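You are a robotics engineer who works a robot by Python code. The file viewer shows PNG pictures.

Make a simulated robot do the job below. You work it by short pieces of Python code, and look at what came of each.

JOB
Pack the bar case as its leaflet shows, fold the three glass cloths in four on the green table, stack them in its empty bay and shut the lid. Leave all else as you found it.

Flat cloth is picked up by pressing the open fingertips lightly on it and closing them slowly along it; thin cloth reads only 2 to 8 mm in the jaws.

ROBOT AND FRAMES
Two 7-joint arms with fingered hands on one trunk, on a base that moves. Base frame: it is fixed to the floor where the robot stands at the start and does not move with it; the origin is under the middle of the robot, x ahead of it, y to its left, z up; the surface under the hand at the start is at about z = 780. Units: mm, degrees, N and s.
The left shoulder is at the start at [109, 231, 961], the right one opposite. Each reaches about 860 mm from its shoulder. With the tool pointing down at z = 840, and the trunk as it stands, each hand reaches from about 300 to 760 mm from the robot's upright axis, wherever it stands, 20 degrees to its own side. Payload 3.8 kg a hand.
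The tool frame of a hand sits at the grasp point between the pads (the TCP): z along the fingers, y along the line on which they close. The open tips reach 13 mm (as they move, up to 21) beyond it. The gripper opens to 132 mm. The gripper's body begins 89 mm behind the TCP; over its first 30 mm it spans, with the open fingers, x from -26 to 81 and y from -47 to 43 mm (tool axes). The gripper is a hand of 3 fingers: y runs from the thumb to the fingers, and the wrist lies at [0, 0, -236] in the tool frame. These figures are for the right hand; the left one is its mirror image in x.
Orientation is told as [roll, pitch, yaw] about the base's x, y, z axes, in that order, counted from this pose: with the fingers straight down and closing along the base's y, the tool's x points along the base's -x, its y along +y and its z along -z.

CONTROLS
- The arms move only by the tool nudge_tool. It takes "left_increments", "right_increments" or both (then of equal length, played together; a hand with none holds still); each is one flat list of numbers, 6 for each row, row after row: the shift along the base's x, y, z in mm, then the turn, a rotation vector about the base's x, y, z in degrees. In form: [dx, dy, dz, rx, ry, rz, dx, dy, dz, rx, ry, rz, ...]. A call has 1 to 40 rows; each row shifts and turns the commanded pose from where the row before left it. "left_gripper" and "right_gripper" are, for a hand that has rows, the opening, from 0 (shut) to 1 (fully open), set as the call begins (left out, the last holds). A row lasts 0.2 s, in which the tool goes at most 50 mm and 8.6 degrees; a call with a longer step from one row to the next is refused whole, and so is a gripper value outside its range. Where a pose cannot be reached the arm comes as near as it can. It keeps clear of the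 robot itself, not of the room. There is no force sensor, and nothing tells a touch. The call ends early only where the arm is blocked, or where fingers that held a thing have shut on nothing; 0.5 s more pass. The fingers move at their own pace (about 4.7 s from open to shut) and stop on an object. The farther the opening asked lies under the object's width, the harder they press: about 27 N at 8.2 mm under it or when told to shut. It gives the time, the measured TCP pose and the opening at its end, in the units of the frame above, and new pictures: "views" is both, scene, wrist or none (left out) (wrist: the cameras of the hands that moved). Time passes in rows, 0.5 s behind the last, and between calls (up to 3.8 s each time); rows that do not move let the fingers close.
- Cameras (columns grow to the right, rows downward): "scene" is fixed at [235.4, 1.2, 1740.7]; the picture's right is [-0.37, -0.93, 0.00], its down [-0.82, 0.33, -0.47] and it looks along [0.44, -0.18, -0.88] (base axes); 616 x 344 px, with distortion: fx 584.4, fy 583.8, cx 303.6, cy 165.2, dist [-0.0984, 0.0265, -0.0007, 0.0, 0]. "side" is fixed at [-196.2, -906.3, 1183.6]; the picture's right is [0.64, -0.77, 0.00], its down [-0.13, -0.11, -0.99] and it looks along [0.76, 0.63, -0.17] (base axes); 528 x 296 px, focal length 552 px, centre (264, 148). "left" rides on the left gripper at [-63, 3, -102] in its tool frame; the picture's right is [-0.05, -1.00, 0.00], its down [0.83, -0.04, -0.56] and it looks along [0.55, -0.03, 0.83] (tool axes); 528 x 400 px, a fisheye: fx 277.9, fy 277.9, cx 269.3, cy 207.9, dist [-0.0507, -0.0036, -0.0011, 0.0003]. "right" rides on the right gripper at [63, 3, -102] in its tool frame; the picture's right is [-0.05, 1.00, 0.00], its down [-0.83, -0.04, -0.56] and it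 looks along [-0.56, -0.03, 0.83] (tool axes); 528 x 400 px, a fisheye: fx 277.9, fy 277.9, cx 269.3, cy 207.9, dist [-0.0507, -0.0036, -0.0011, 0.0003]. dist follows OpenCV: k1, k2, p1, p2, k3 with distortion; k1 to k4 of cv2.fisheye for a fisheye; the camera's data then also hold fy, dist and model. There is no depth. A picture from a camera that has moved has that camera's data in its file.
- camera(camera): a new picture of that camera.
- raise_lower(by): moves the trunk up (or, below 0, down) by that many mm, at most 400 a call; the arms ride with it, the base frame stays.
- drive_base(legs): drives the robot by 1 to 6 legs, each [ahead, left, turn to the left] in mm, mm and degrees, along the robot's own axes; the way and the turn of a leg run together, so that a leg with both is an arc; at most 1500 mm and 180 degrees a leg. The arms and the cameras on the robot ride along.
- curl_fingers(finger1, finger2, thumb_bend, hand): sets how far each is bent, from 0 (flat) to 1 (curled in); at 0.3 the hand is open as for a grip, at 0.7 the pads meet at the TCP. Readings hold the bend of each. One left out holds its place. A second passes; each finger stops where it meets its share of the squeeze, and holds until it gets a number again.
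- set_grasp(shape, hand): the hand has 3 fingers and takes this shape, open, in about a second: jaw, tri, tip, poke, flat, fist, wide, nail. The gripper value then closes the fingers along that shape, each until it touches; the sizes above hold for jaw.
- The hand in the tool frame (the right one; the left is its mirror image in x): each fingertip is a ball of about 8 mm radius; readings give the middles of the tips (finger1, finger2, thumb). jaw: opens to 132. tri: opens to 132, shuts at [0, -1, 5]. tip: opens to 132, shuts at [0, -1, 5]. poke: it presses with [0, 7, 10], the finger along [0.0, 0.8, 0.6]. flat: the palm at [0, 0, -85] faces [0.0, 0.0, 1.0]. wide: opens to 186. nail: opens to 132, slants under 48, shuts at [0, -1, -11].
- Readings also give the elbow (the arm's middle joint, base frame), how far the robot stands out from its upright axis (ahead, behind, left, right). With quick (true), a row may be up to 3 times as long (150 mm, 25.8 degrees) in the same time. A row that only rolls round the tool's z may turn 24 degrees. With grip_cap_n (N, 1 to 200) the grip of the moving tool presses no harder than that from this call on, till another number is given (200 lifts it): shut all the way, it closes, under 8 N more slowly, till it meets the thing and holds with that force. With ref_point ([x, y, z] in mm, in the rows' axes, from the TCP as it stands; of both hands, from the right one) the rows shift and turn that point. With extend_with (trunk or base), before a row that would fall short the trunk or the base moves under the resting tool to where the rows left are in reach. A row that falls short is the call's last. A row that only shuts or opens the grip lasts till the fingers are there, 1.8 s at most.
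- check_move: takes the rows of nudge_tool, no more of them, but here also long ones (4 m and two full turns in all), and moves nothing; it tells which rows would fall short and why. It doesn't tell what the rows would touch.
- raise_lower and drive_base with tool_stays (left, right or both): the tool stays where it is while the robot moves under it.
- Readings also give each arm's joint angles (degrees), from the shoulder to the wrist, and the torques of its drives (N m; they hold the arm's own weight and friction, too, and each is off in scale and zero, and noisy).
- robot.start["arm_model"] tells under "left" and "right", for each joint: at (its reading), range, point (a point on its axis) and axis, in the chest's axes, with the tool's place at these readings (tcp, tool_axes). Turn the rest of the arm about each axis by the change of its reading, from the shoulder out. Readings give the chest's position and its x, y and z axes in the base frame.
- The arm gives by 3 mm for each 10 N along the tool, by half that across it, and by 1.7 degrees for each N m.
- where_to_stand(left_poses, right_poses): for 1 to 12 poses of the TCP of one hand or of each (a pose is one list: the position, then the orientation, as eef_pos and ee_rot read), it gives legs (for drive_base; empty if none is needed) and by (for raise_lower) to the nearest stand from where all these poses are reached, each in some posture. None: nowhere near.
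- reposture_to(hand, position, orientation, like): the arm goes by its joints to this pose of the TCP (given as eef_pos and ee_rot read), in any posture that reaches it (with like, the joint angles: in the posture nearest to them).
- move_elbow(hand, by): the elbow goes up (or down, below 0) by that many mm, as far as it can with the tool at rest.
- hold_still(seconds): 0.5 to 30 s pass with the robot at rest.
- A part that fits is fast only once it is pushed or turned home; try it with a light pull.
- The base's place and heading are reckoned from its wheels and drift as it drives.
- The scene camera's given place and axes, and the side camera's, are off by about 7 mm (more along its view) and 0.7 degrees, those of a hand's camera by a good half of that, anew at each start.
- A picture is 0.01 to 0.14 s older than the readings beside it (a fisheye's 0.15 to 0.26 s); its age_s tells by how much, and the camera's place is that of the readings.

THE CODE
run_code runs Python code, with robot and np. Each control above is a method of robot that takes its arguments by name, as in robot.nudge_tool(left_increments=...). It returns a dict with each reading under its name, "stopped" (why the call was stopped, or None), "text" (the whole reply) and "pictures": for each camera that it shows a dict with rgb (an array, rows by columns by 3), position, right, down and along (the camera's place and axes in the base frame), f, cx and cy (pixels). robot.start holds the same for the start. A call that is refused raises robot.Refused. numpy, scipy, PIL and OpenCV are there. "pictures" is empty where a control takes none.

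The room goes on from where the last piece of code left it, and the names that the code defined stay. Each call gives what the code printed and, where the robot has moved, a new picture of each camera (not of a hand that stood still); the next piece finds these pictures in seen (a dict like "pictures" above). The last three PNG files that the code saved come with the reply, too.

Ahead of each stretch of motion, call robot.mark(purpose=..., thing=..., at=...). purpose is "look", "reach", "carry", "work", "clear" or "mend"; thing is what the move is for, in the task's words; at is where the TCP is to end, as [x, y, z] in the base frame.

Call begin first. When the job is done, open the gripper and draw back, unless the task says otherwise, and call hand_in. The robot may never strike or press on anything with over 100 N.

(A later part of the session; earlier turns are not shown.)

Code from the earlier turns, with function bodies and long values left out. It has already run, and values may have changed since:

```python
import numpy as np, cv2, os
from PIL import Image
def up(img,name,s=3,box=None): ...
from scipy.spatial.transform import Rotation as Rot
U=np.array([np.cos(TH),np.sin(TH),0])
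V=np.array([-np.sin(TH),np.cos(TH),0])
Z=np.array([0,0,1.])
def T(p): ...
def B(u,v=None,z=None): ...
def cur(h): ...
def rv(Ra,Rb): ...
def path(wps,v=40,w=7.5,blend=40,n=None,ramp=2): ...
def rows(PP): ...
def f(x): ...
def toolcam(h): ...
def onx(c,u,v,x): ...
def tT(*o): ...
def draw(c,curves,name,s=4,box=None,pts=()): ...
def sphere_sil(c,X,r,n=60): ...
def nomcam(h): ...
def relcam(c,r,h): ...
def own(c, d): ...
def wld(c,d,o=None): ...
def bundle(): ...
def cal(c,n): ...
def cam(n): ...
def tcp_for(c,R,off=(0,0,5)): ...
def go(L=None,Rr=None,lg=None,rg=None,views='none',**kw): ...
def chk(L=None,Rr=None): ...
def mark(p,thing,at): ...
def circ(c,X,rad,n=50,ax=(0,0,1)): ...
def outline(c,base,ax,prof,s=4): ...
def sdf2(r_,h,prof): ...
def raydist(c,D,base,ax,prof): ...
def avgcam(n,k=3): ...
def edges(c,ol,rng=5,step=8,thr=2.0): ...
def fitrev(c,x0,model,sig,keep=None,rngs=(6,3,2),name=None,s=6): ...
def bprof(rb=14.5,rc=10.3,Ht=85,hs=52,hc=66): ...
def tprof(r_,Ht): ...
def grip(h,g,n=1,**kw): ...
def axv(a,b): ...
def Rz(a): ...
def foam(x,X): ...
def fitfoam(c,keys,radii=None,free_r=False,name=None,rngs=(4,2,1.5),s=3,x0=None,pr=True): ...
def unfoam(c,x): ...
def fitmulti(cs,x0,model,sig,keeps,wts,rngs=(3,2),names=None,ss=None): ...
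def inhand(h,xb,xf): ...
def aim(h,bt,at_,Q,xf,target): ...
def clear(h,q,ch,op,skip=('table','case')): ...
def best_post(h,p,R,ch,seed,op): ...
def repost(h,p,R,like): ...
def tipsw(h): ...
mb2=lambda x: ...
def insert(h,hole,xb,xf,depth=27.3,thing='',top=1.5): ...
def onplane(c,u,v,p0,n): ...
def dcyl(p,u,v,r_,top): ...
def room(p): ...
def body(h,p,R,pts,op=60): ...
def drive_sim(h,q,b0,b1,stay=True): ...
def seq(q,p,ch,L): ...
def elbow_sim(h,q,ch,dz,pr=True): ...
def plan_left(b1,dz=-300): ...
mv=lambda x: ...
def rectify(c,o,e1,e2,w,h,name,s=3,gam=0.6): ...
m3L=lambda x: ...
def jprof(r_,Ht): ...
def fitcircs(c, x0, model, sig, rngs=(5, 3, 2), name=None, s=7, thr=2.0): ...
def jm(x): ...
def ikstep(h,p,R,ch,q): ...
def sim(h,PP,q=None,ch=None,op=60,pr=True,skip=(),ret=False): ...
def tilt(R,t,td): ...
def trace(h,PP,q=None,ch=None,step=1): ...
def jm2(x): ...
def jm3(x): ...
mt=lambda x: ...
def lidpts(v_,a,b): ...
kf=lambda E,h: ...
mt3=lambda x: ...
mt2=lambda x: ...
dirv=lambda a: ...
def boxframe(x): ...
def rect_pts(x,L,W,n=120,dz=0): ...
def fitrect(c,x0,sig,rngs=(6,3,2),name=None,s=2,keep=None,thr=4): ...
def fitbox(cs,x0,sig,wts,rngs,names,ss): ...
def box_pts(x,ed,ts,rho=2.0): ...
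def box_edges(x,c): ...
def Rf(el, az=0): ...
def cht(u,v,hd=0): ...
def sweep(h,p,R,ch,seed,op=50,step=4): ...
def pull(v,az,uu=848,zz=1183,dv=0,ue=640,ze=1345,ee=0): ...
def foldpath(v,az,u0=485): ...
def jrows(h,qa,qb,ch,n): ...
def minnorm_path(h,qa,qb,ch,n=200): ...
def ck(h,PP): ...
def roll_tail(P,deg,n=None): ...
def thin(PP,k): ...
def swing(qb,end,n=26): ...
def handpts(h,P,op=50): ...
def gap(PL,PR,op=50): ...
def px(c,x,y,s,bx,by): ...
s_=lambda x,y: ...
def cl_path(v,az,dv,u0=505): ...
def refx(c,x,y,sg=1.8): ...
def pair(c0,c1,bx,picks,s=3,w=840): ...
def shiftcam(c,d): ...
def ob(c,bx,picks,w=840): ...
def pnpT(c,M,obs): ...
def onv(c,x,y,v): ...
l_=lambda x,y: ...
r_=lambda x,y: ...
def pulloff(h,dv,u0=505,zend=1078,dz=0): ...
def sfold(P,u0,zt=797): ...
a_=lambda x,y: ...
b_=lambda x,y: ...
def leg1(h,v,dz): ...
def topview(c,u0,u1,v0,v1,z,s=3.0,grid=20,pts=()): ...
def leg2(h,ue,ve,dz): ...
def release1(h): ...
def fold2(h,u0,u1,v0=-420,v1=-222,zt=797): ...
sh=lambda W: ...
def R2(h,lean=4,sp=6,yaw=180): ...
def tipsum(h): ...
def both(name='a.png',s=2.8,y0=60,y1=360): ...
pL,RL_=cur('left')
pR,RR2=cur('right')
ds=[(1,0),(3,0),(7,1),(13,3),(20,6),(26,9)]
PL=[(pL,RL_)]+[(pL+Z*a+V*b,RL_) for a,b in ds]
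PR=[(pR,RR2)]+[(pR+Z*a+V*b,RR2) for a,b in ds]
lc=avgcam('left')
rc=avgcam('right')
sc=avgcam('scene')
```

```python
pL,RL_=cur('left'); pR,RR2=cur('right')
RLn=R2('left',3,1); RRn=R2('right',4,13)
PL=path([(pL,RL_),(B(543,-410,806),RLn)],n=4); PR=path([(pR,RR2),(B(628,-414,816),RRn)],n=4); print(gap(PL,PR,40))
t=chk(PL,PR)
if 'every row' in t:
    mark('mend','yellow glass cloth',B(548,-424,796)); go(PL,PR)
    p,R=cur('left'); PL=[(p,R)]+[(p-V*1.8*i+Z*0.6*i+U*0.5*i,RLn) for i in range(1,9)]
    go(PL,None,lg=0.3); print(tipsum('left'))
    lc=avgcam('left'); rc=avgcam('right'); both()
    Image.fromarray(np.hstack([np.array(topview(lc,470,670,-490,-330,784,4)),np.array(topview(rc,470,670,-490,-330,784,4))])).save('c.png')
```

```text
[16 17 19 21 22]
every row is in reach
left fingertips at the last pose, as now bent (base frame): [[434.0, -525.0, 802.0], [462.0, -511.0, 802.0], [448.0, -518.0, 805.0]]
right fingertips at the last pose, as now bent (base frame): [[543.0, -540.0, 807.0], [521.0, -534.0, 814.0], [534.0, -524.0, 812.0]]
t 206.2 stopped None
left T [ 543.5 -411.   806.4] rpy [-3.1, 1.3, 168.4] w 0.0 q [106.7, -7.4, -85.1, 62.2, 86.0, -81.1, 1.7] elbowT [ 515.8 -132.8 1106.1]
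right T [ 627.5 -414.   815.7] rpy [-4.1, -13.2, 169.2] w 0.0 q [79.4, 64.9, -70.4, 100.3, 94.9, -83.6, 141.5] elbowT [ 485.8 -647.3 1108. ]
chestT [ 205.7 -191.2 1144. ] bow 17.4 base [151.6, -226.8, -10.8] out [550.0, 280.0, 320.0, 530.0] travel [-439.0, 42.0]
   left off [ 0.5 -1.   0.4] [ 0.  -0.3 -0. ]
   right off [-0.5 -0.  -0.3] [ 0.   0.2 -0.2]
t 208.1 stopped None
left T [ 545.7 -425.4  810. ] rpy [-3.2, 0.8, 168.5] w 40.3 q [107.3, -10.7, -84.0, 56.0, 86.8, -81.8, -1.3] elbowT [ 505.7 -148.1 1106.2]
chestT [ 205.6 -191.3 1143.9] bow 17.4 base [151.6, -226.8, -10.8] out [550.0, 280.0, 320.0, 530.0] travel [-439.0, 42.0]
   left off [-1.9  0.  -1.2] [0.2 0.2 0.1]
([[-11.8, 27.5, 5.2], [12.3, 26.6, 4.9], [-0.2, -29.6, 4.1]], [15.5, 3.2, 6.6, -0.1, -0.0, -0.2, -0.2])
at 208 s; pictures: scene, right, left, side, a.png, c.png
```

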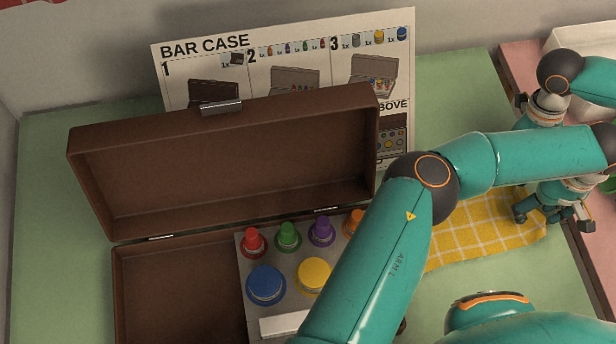

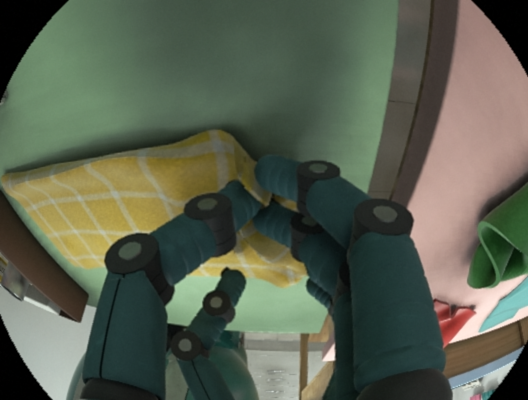

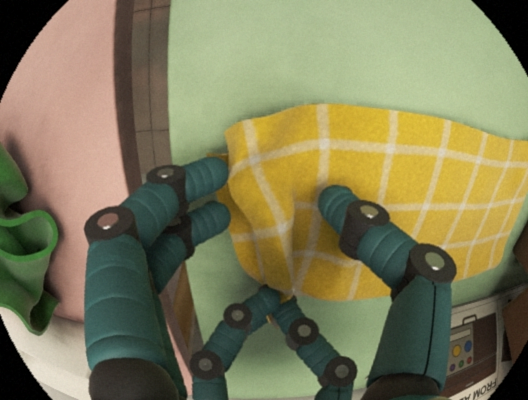

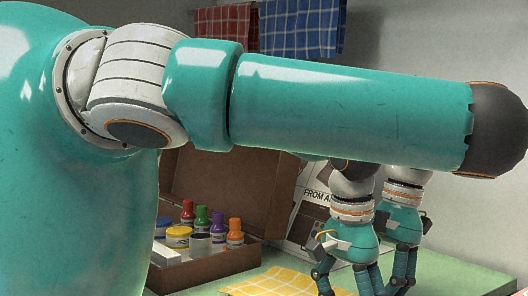

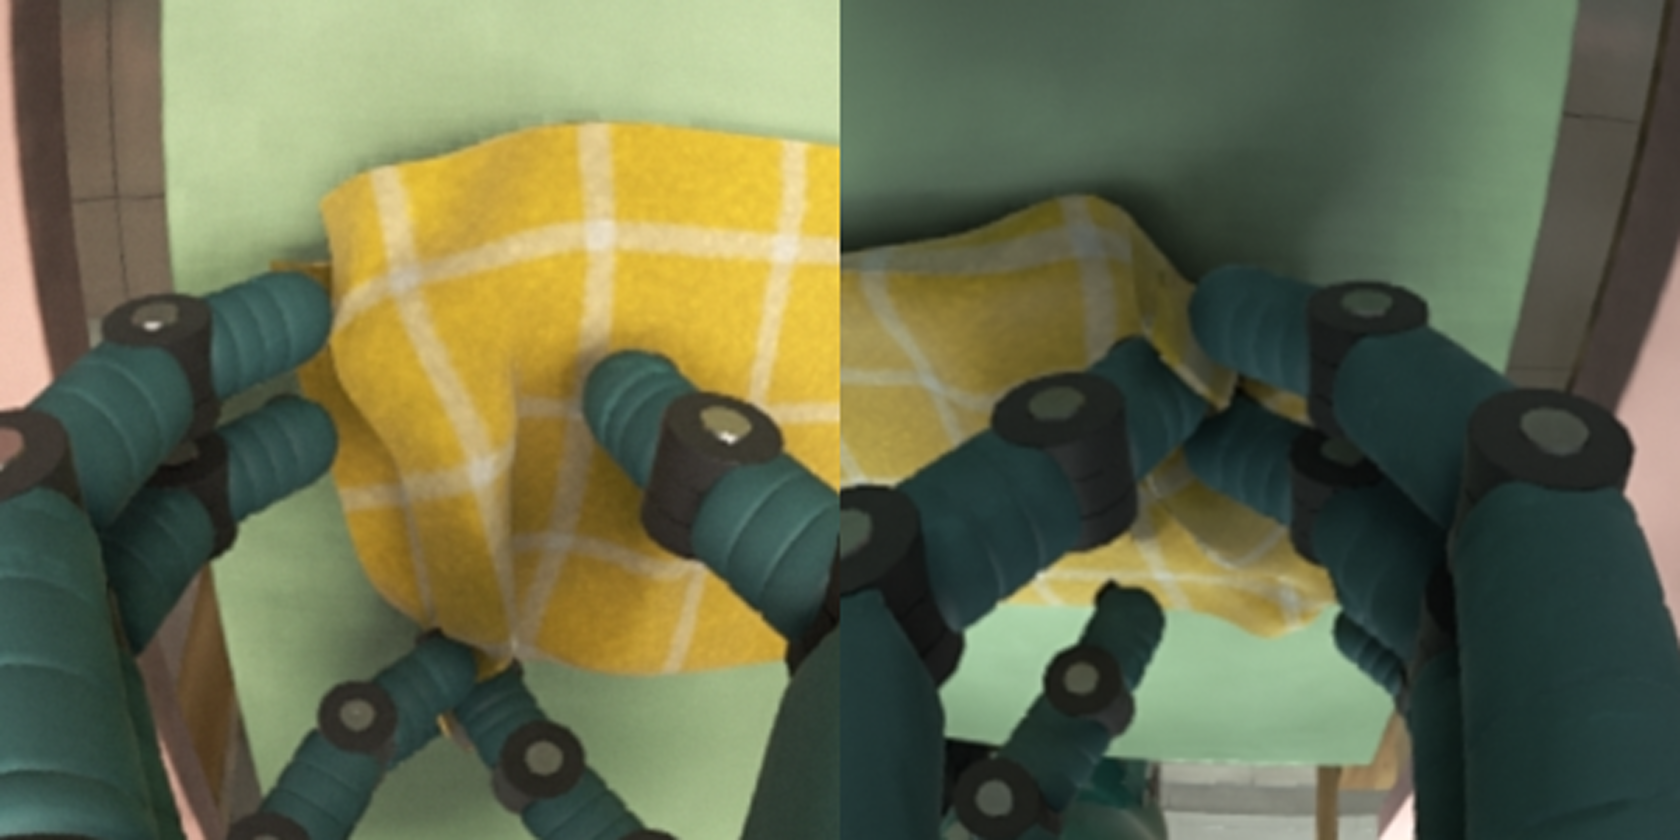

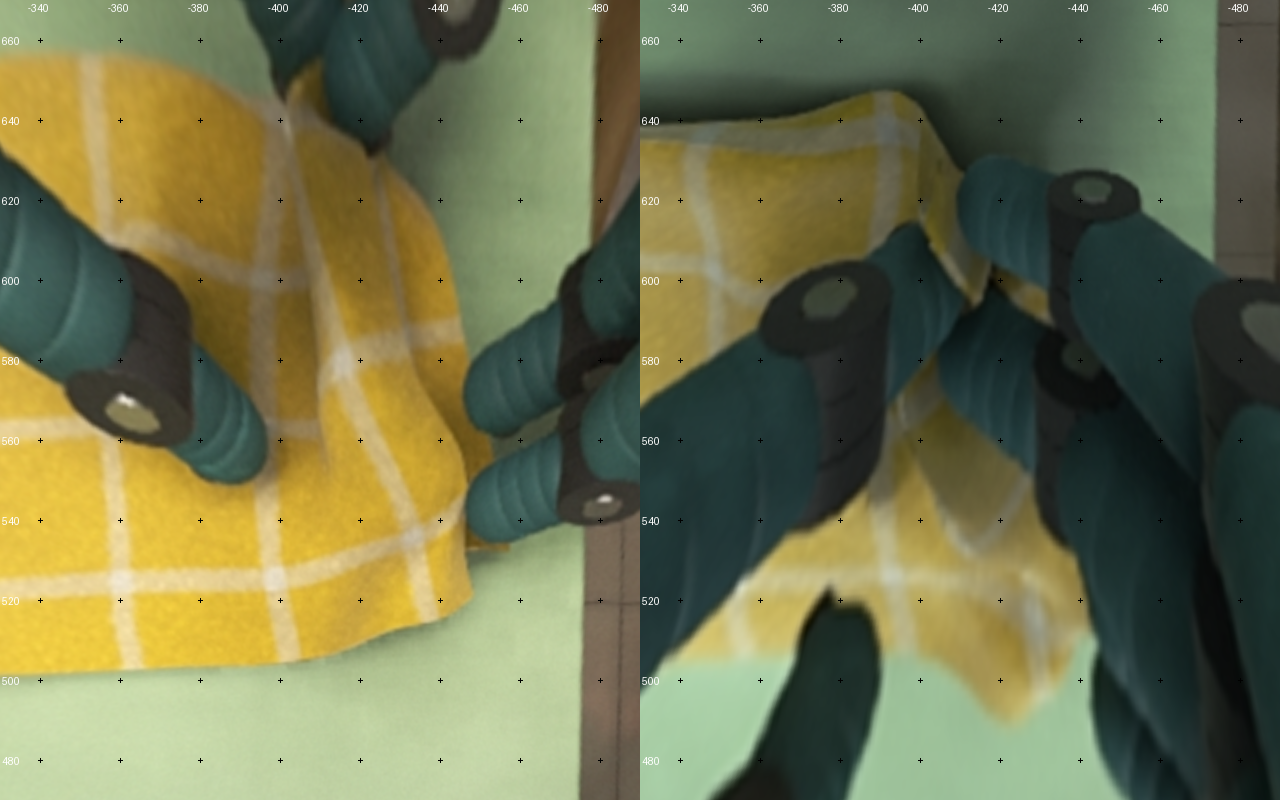

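```python
RLn=R2('left',1.5,0.5,yaw=188); RRn=R2('right',4,15)
pL,RL_=cur('left'); pR,RR2=cur('right')
PL=[(pL,RL_),(B(548,-429,806),Rot.from_rotvec(rv(RL_,RLn)*0.6).as_matrix()@RL_),(B(550.5,-430,801),RLn),(B(551,-426,799.8),RLn),(B(551,-422.5,799.3),RLn),(B(551,-422.5,797.5),RLn),(B(551,-422.5,796),RLn)]
PR=path([(pR,RR2),(B(631,-414,815),RRn)],n=3); print(gap(PL,PR,40)); t=chk(PL,PR)
if 'every row' in t:
    go(PL,PR); print(tipsum('left')); print([T(a) for a in tipsw('left')])
    lc=avgcam('left'); rc=avgcam('right'); both()
```

```text
[21 19 18 19 19 19 19]
every row is in reach
left fingertips at the last pose, as now bent (base frame): [[442.0, -551.0, 790.0], [466.0, -552.0, 791.0], [458.0, -495.0, 793.0]]
right fingertips at the last pose, as now bent (base frame): [[545.0, -540.0, 805.0], [522.0, -534.0, 812.0], [536.0, -524.0, 810.0]]
t 209.6 stopped None
left T [ 551.  -422.5  796.7] rpy [-1.3, 0.4, 176.3] w 40.3 q [104.9, -9.3, -84.1, 57.0, 85.3, -79.6, 5.7] elbowT [ 509.7 -137.9 1095.9]
right T [ 631.4 -414.   815.4] rpy [-3.9, -14.8, 169.5] w 0.0 q [79.8, 63.5, -70.5, 97.5, 96.0, -85.1, 139.9] elbowT [ 490.6 -641.2 1104.8]
chestT [ 205.6 -191.1 1143.9] bow 17.4 base [151.6, -226.8, -10.8] out [560.0, 280.0, 320.0, 520.0] travel [-439.0, 42.0]
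   left off [ 0.  -0.   0.7] [-0.1  0.3 -0.2]
   right off [ 0.4 -0.   0.4] [-0.3 -0.1 -0. ]
([[-11.8, 27.5, 5.2], [12.3, 26.6, 4.9], [-0.2, -29.6, 4.1]], [14.7, 1.8, 6.2, -0.0, -0.1, 0.0, -0.2])
[array([ 543.1, -451.2,  790.8]), array([ 566.8, -447.1,  791.3]), array([ 546.8, -393.1,  793.3])]
at 210 s; pictures: scene, left, side, a.png
```

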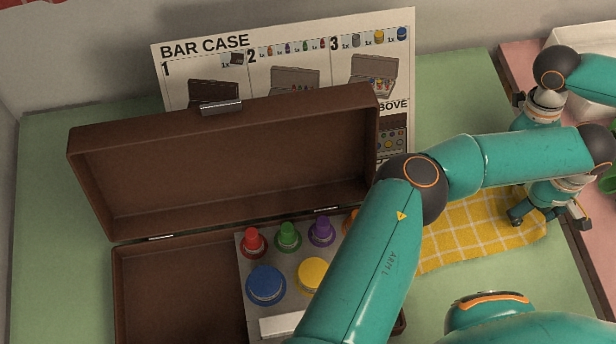

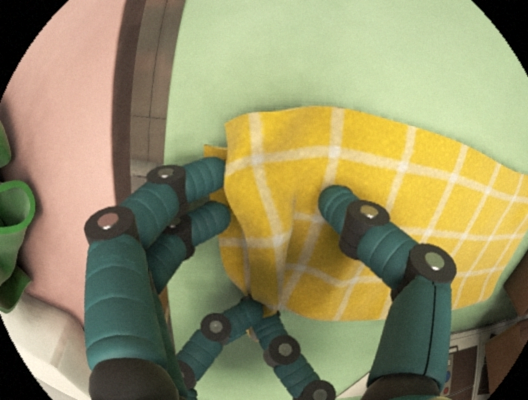

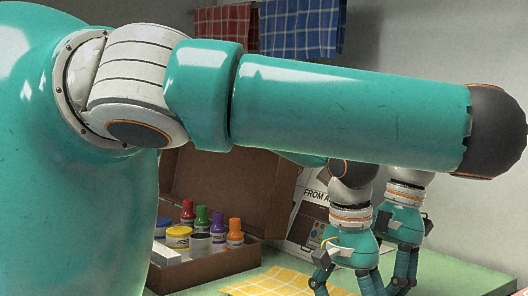

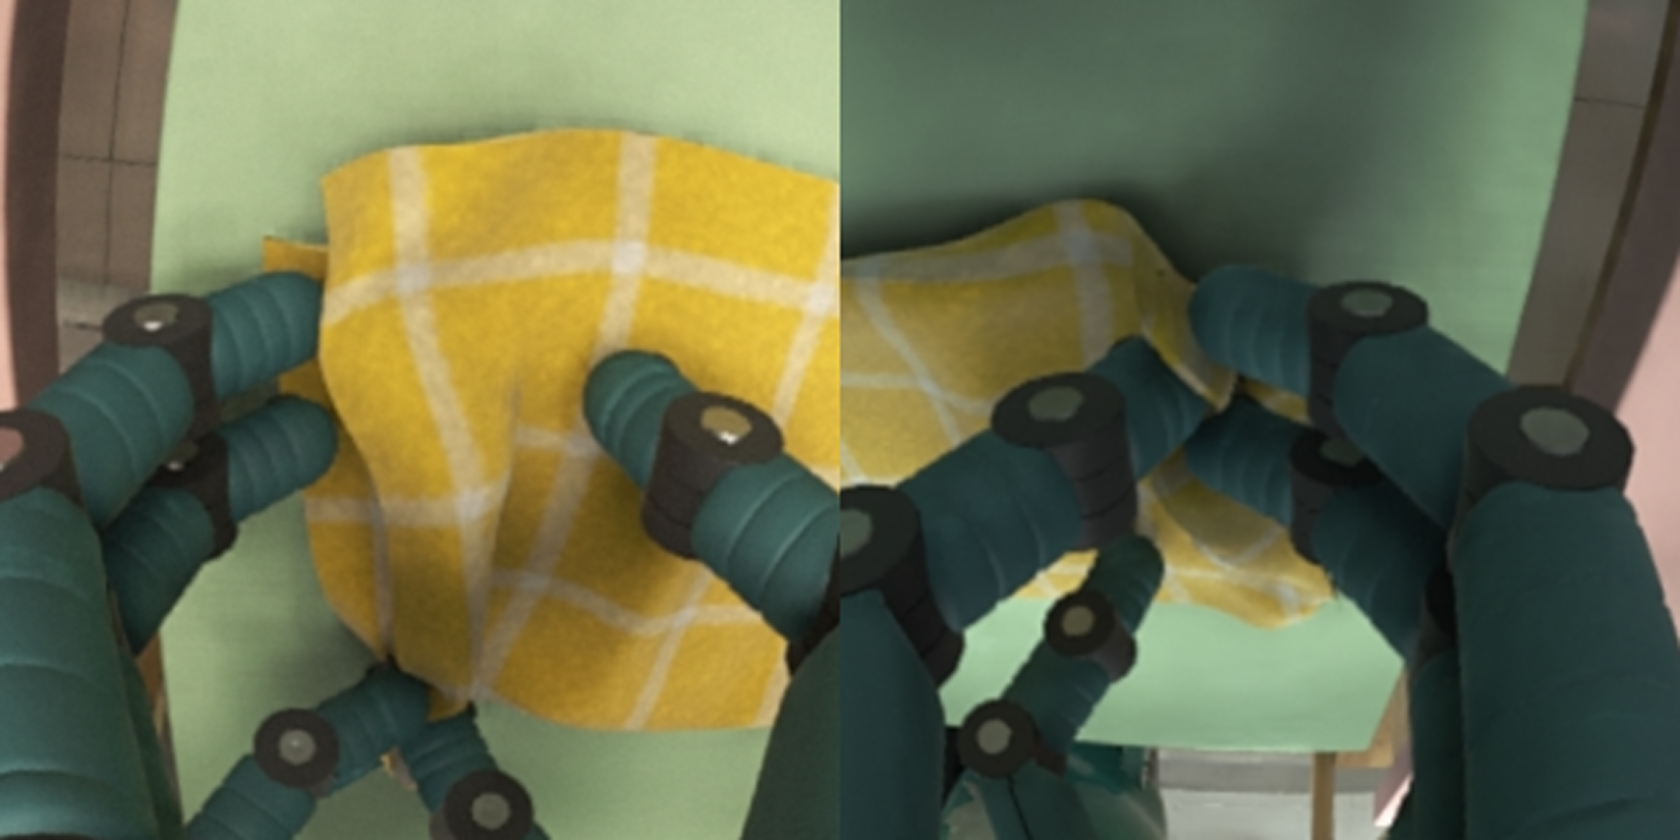

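```python
p,R=cur('left'); go([(p,R),(p-Z*1.0,R),(p-Z*1.9,R)],None); print(tipsum('left')); print([T(a) for a in tipsw('left')])
```

```text
t 210.2 stopped None
left T [ 550.9 -423.   795.1] rpy [-1.2, 0.3, 176.3] w 40.3 q [104.7, -9.4, -84.2, 56.9, 85.2, -79.5, 5.7] elbowT [ 509.9 -138.  1095.2]
chestT [ 205.5 -191.1 1144. ] bow 17.3 base [151.6, -226.8, -10.8] out [560.0, 280.0, 320.0, 520.0] travel [-439.0, 42.0]
   left off [-0.1 -0.4  0.3] [-0.1  0.1 -0. ]
([[-11.8, 27.5, 5.2], [12.3, 26.6, 4.9], [-0.2, -29.6, 4.1]], [13.8, 2.0, 5.7, -0.2, -0.1, -0.0, -0.2])
[array([ 542.9, -451.7,  789.3]), array([ 566.7, -447.5,  789.7]), array([ 546.7, -393.6,  791.6])]
at 210 s; pictures: scene, side
```

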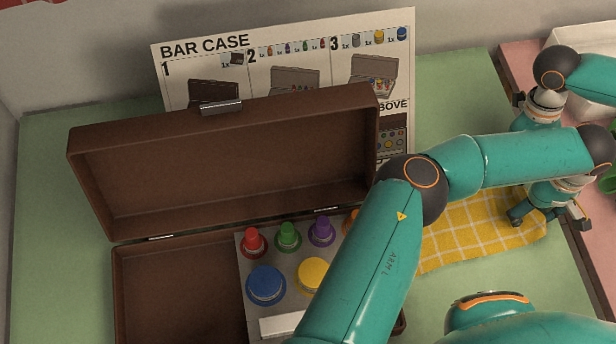

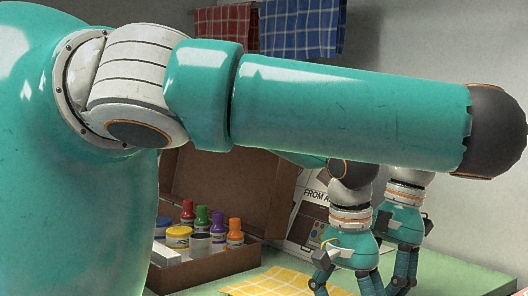

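```python
p,R=cur('left'); d=-R[:,1]*[1,1,0]; d/=np.linalg.norm(d)
go([(p,R)]+[(p+d*min(i,7)*1.0-Z*min(i,5)*0.1,R) for i in range(1,10)],None,lg=0.0,grip_cap_n=22); print(tipsum('left'))
lc=avgcam('left'); rc=avgcam('right'); both()
```

```text
t 212.5 stopped None
left T [ 550.6 -416.4  796. ] rpy [-1.2, 0.3, 176.2] w 0.0 q [104.5, -7.8, -84.2, 59.5, 85.0, -79.6, 6.6] elbowT [ 514.5 -130.9 1095. ]
chestT [ 205.3 -191.2 1144. ] bow 17.3 base [151.6, -226.9, -10.8] out [560.0, 280.0, 320.0, 520.0] travel [-439.0, 42.0]
   left off [ 0.6 -0.4  1.4] [-0.  -0.  -0.1]
([[-12.4, 4.7, 6.1], [12.3, 6.0, 7.0], [0.5, -11.6, 5.2]], [13.3, 2.1, 4.8, 0.0, -0.0, -0.4, -0.2])
at 213 s; pictures: scene, left, side, a.png
```

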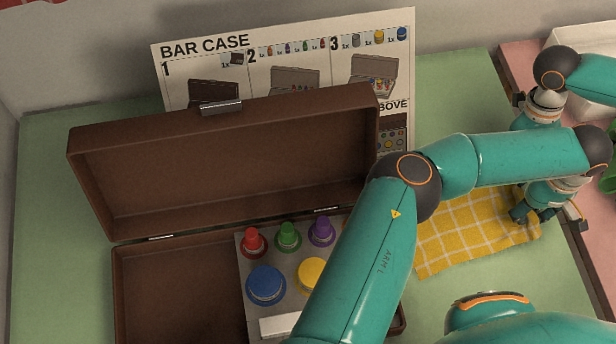

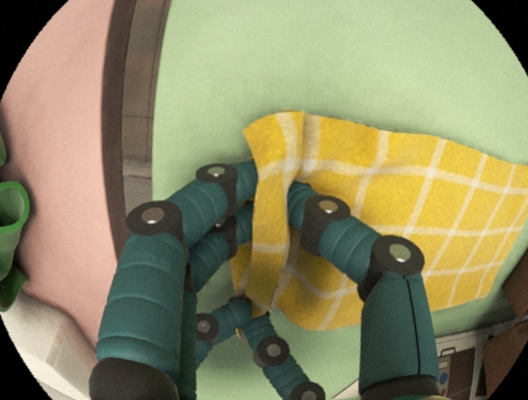

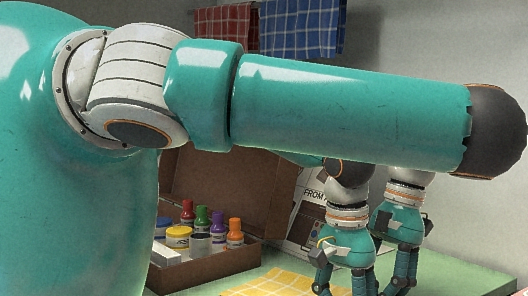

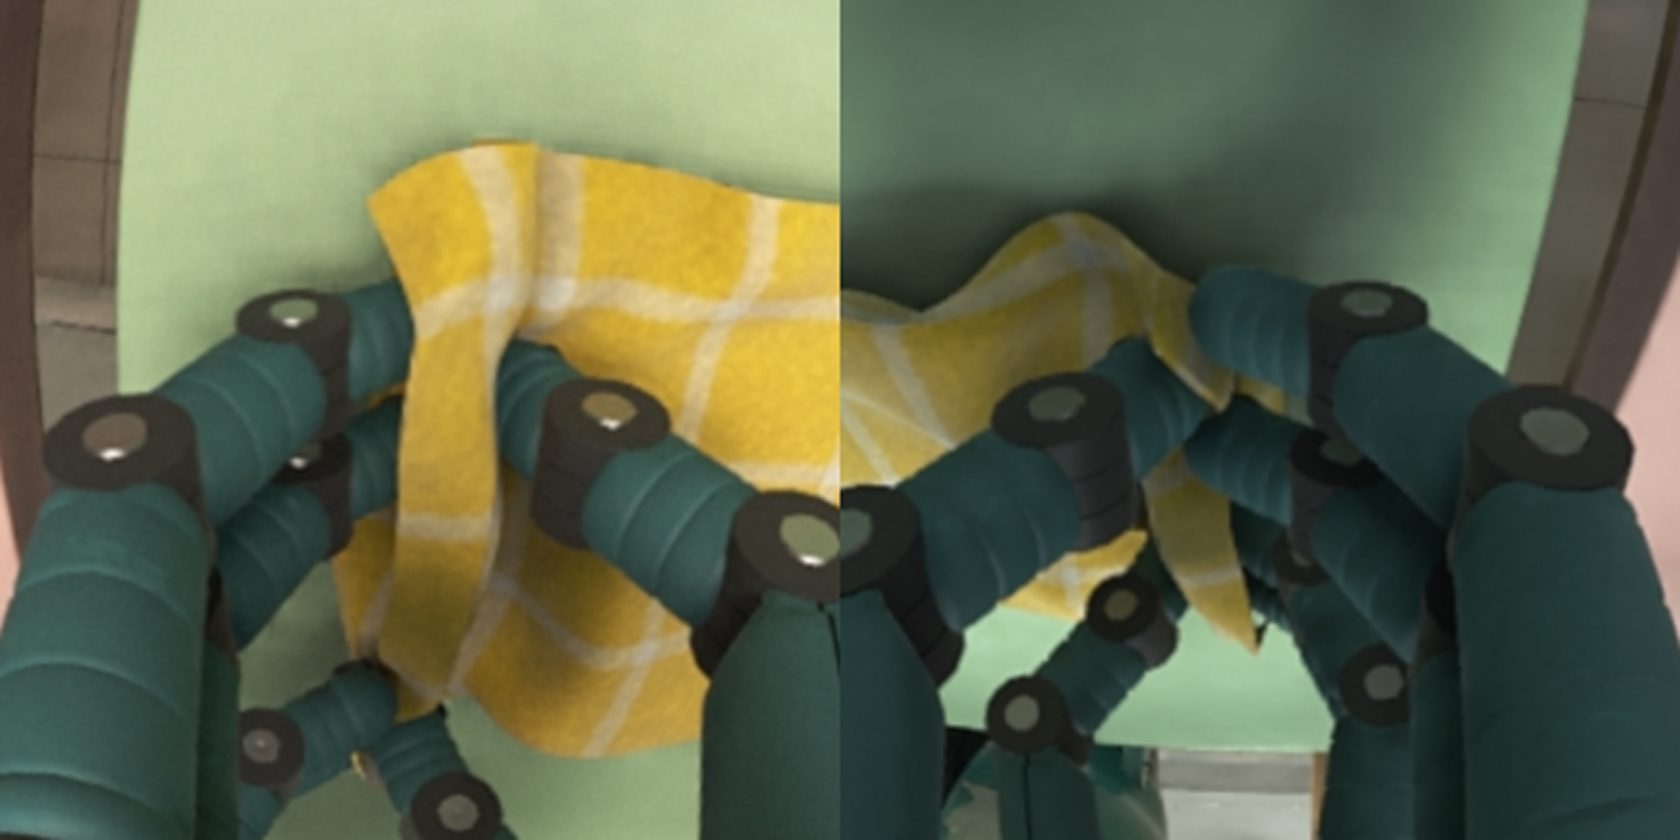

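```python
sc=avgcam('scene'); topview(sc,440,700,-500,-130,785,3).save('b.png')
p,R=cur('left'); ds=[(1,0),(4,0),(9,0),(15,0),(21,0)]
mark('work','yellow glass cloth',B(611,-222,810))
go([(p,R)]+[(p+Z*a+V*b,R) for a,b in ds],None); print(tipsum('left'))
lc=avgcam('left'); rc=avgcam('right'); both(); sc=avgcam('scene'); topview(sc,440,700,-500,-130,785,3).save('c.png')
```

```text
t 214.0 stopped None
left T [ 550.6 -415.6  814.4] rpy [-1.3, 0.4, 176.3] w 0.0 q [107.2, -6.5, -84.0, 61.5, 87.4, -80.1, 7.7] elbowT [ 519.2 -129.2 1109.2]
chestT [ 205.9 -191.2 1143.4] bow 17.5 base [151.6, -226.8, -10.8] out [560.0, 280.0, 320.0, 520.0] travel [-439.0, 42.0]
   left off [ 0.   0.8 -2.6] [ 0.1 -0.1  0.1]
([[-12.0, 3.8, 4.7], [11.9, 4.6, 6.3], [-0.3, -8.3, 3.3]], [15.5, 2.9, 7.1, 0.2, 0.2, -0.1, -0.2])
at 214 s; pictures: scene, left, side, b.png, a.png, c.png
```

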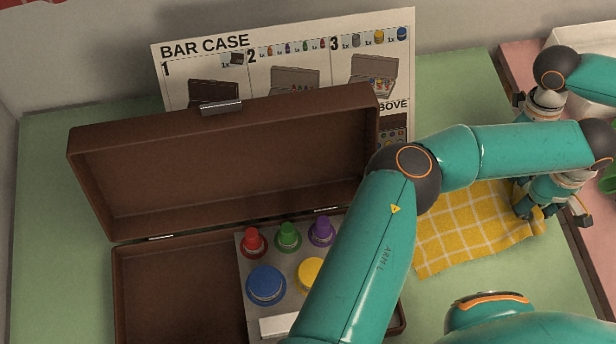

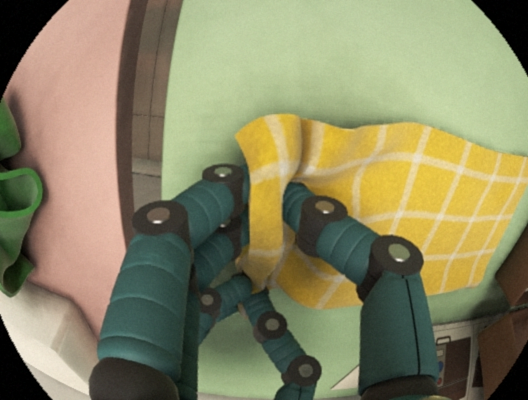

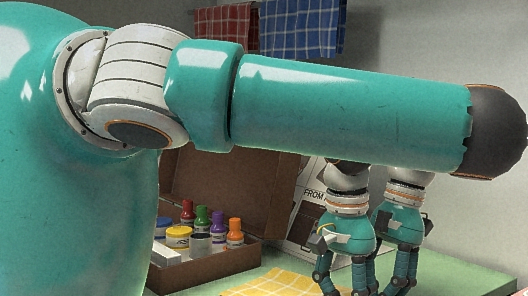

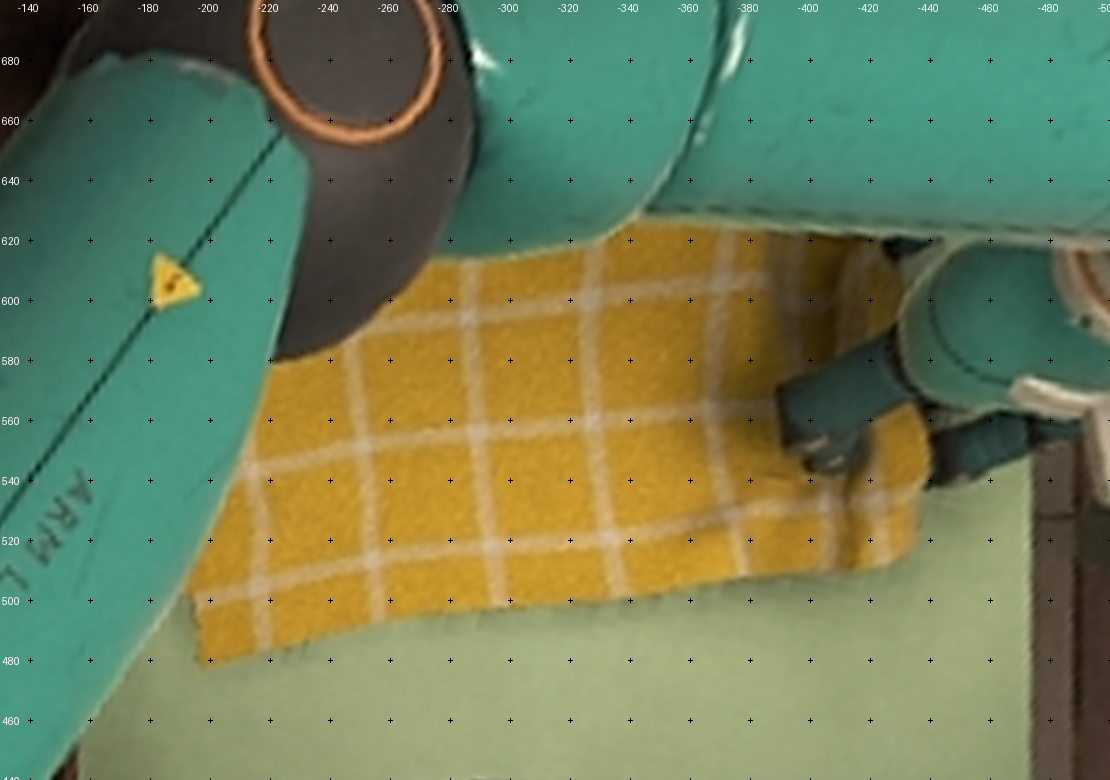

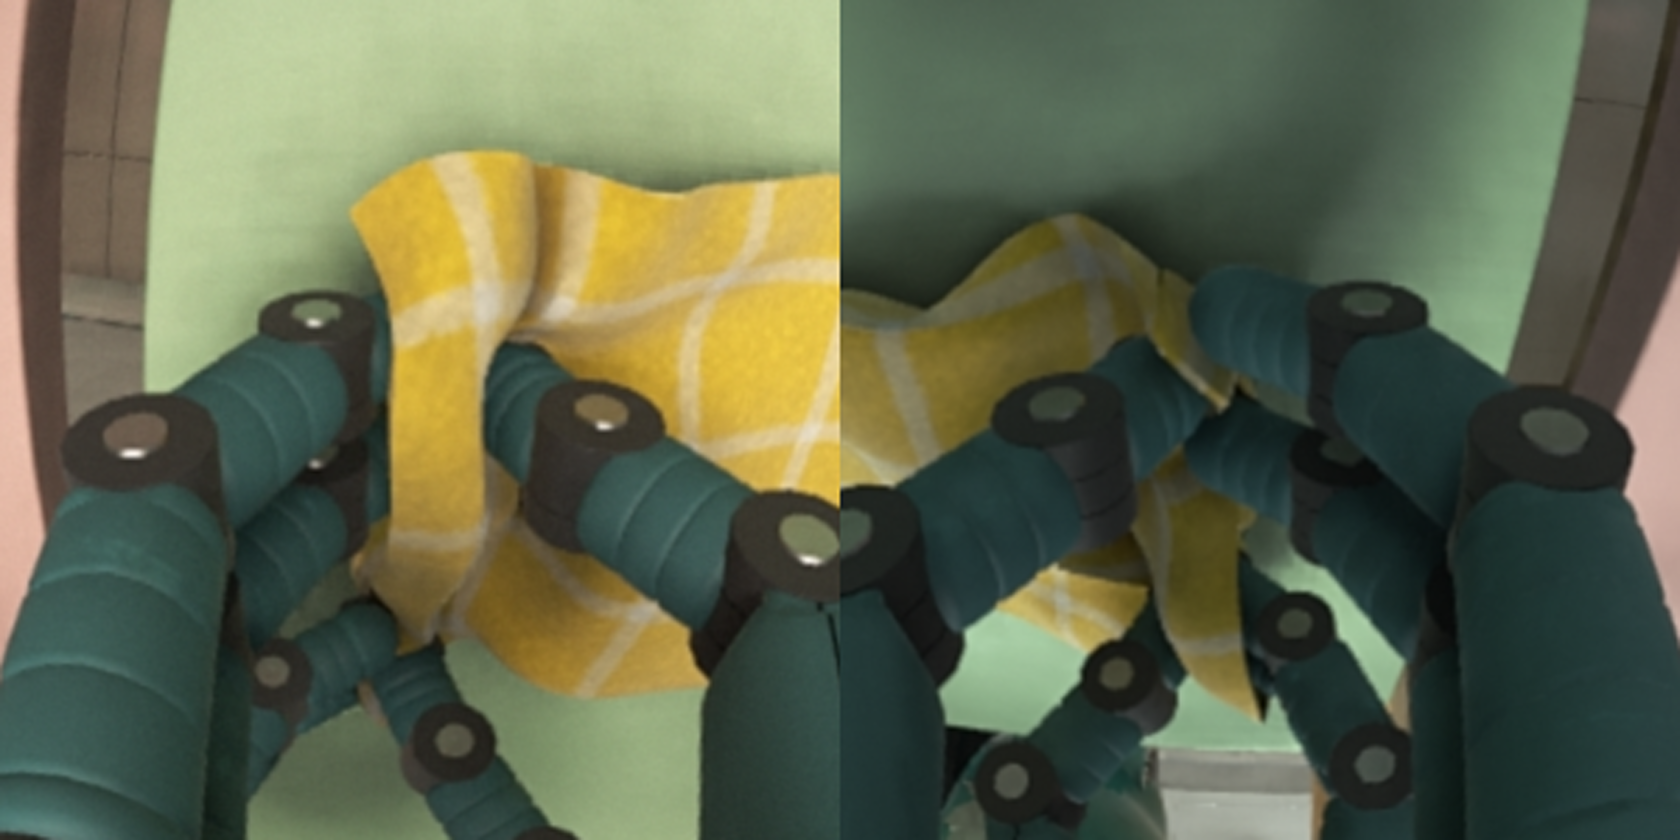

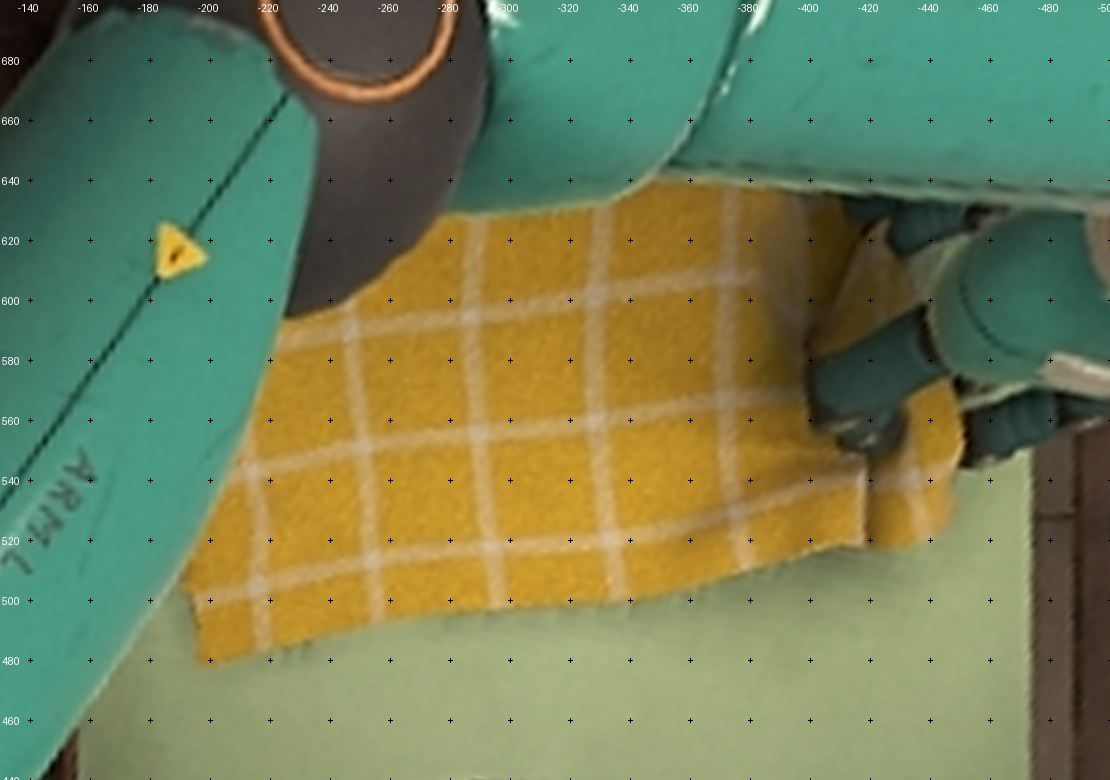

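```python
pL,RL_=cur('left'); pR,RR2=cur('right')
RLm=R2('left',1,2,yaw=186); RRm=R2('right',2,14,yaw=183)
PL=path([(pL,RL_),(B(548,-398,843),RLm),(B(544,-362,860),RLm)],v=13); PR=path([(pR,RR2),(B(626,-394,845),RRm),(B(621,-358,862),RRm)],n=len(PL)-1)
print(gap(PL,PR,5)); t=chk(PL,PR)
if 'every row' in t:
    go(PL,PR); lc=avgcam('left'); rc=avgcam('right'); both(y0=20,y1=320); sd=avgcam('side'); up(sd['rgb'],'b.png',7,(215,200,415,296))
```

```text
[19 19 19 18 18 18 17 17 17]
every row is in reach
left fingertips at the last pose, as now bent (base frame): [[449.0, -466.0, 855.0], [473.0, -469.0, 855.0], [462.0, -455.0, 856.0]]
right fingertips at the last pose, as now bent (base frame): [[546.0, -483.0, 853.0], [524.0, -477.0, 858.0], [537.0, -467.0, 857.0]]
t 216.1 stopped None
left T [ 543.8 -362.   860.3] rpy [-0.6, 1.9, 174.5] w 0.0 q [108.9, 6.5, -81.6, 83.3, 86.8, -83.1, 15.2] elbowT [ 552.9  -69.2 1139.1]
right T [ 621.1 -357.4  862.2] rpy [-3.1, -13.8, 172.0] w 0.0 q [85.8, 59.1, -68.7, 102.5, 97.4, -89.9, 148.6] elbowT [ 513.8 -614.9 1119. ]
chestT [ 205.9 -191.1 1143.4] bow 17.5 base [151.6, -226.8, -10.8] out [540.0, 280.0, 320.0, 490.0] travel [-439.0, 42.0]
   left off [-0.2  0.   0.3] [-0.2  0.2  0. ]
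   right off [0.1 0.6 0.2] [ 0.3 -0.1 -0.2]
at 216 s; pictures: scene, right, left, side, a.png, b.png
```

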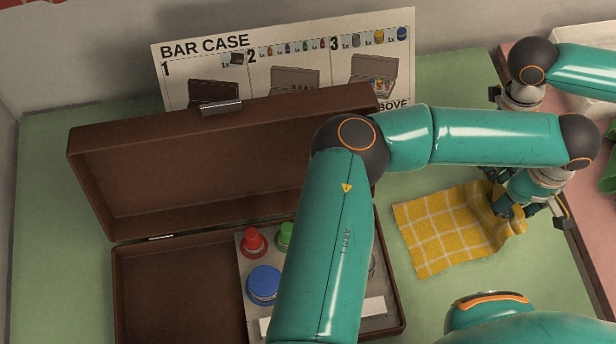

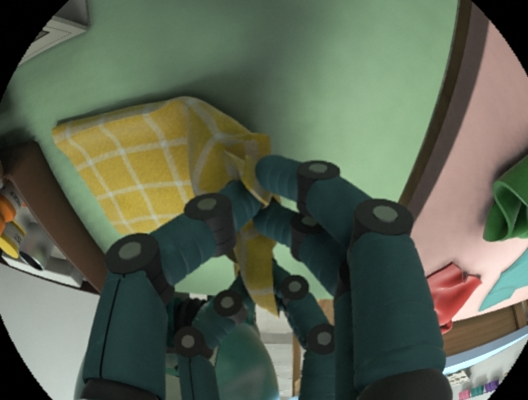

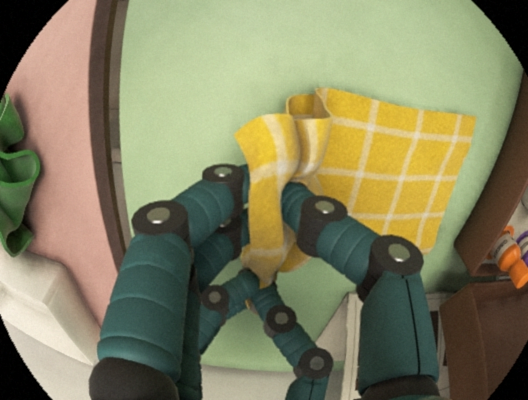

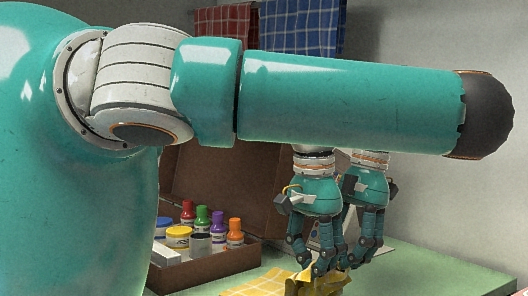

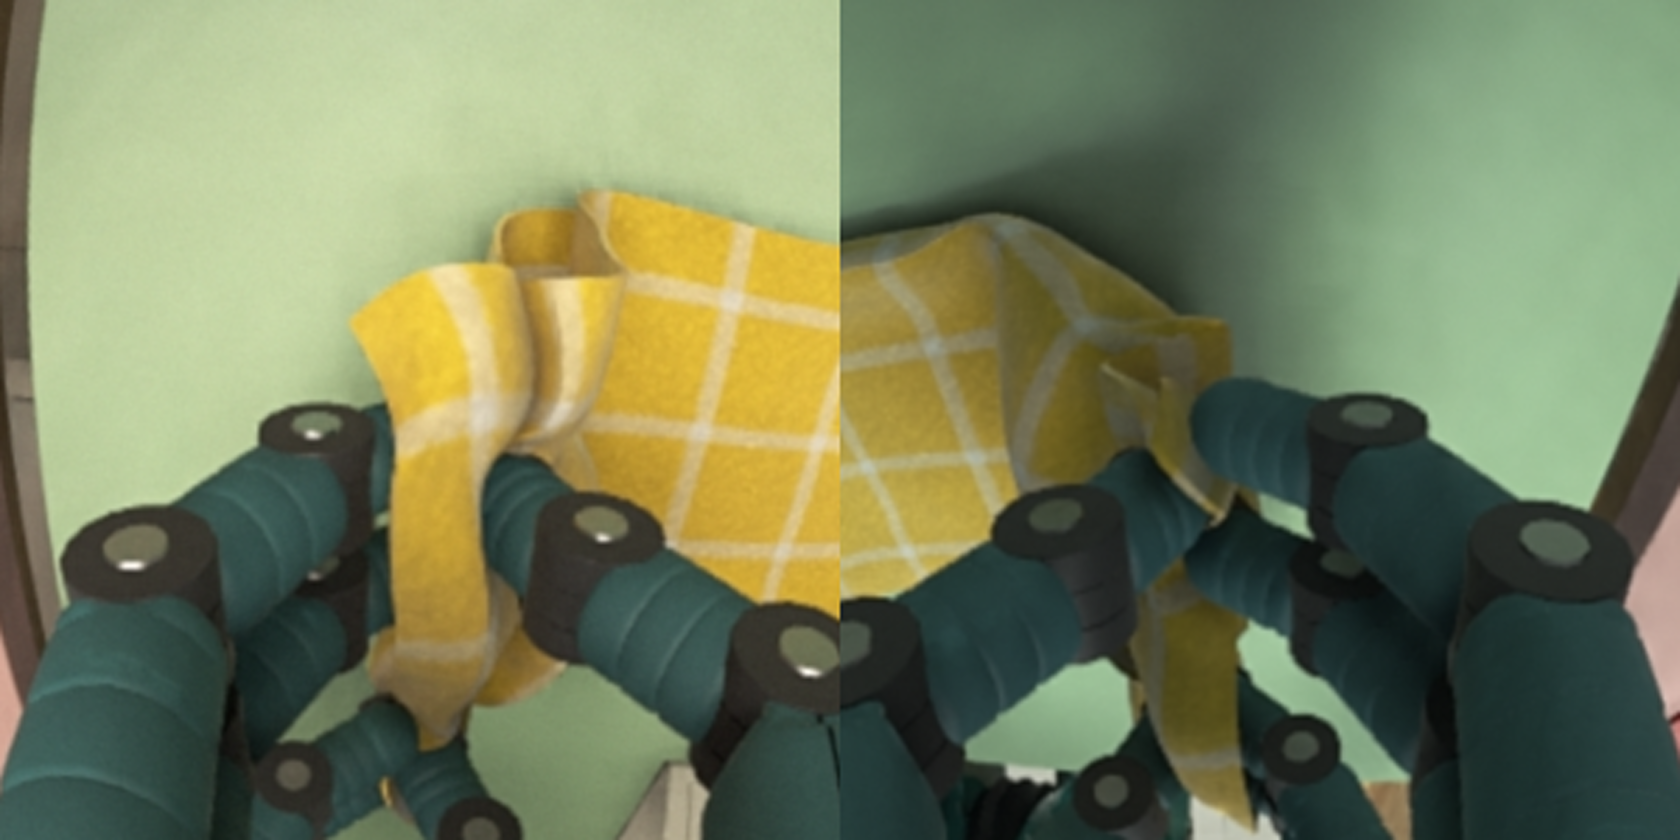

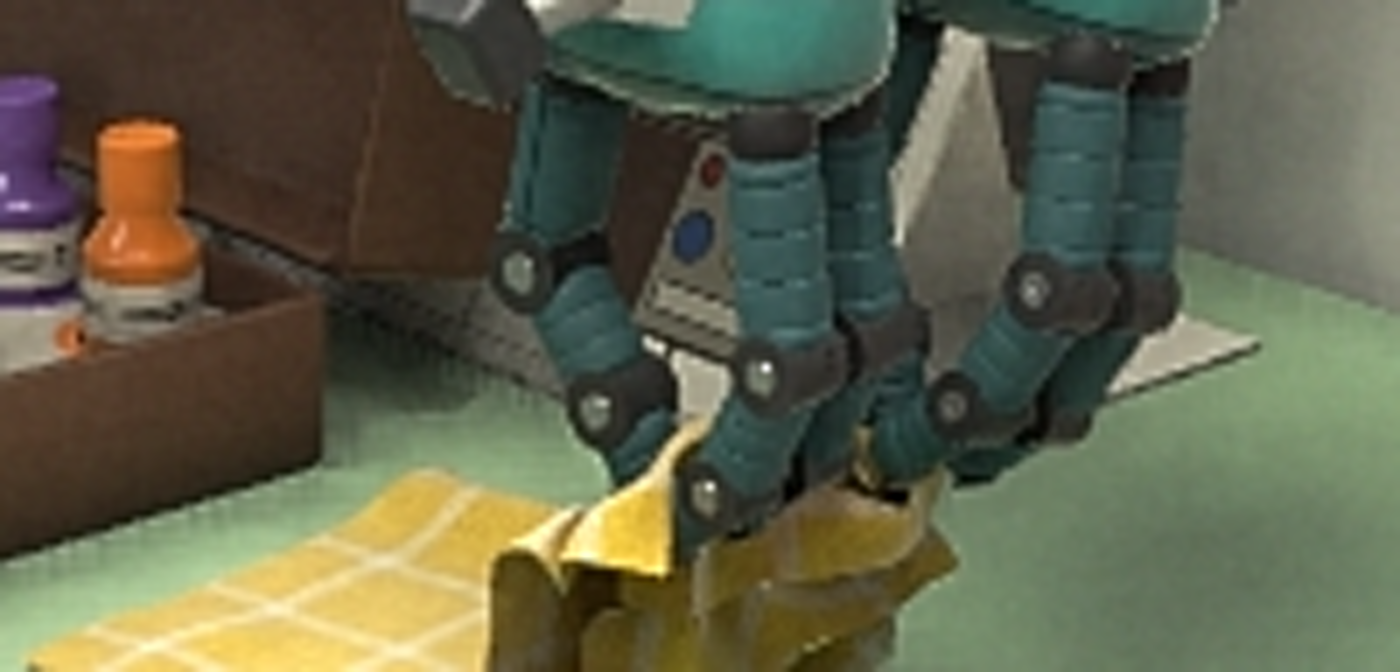

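```python
sc=avgcam('scene'); topview(sc,440,700,-460,-130,785,3.5).save('b.png')
Image.fromarray(np.hstack([np.array(topview(lc,460,670,-400,-160,785,3.2)),np.array(topview(rc,460,670,-400,-160,785,3.2))])).save('c.png')
```

```text
at 216 s; pictures: b.png, c.png
```

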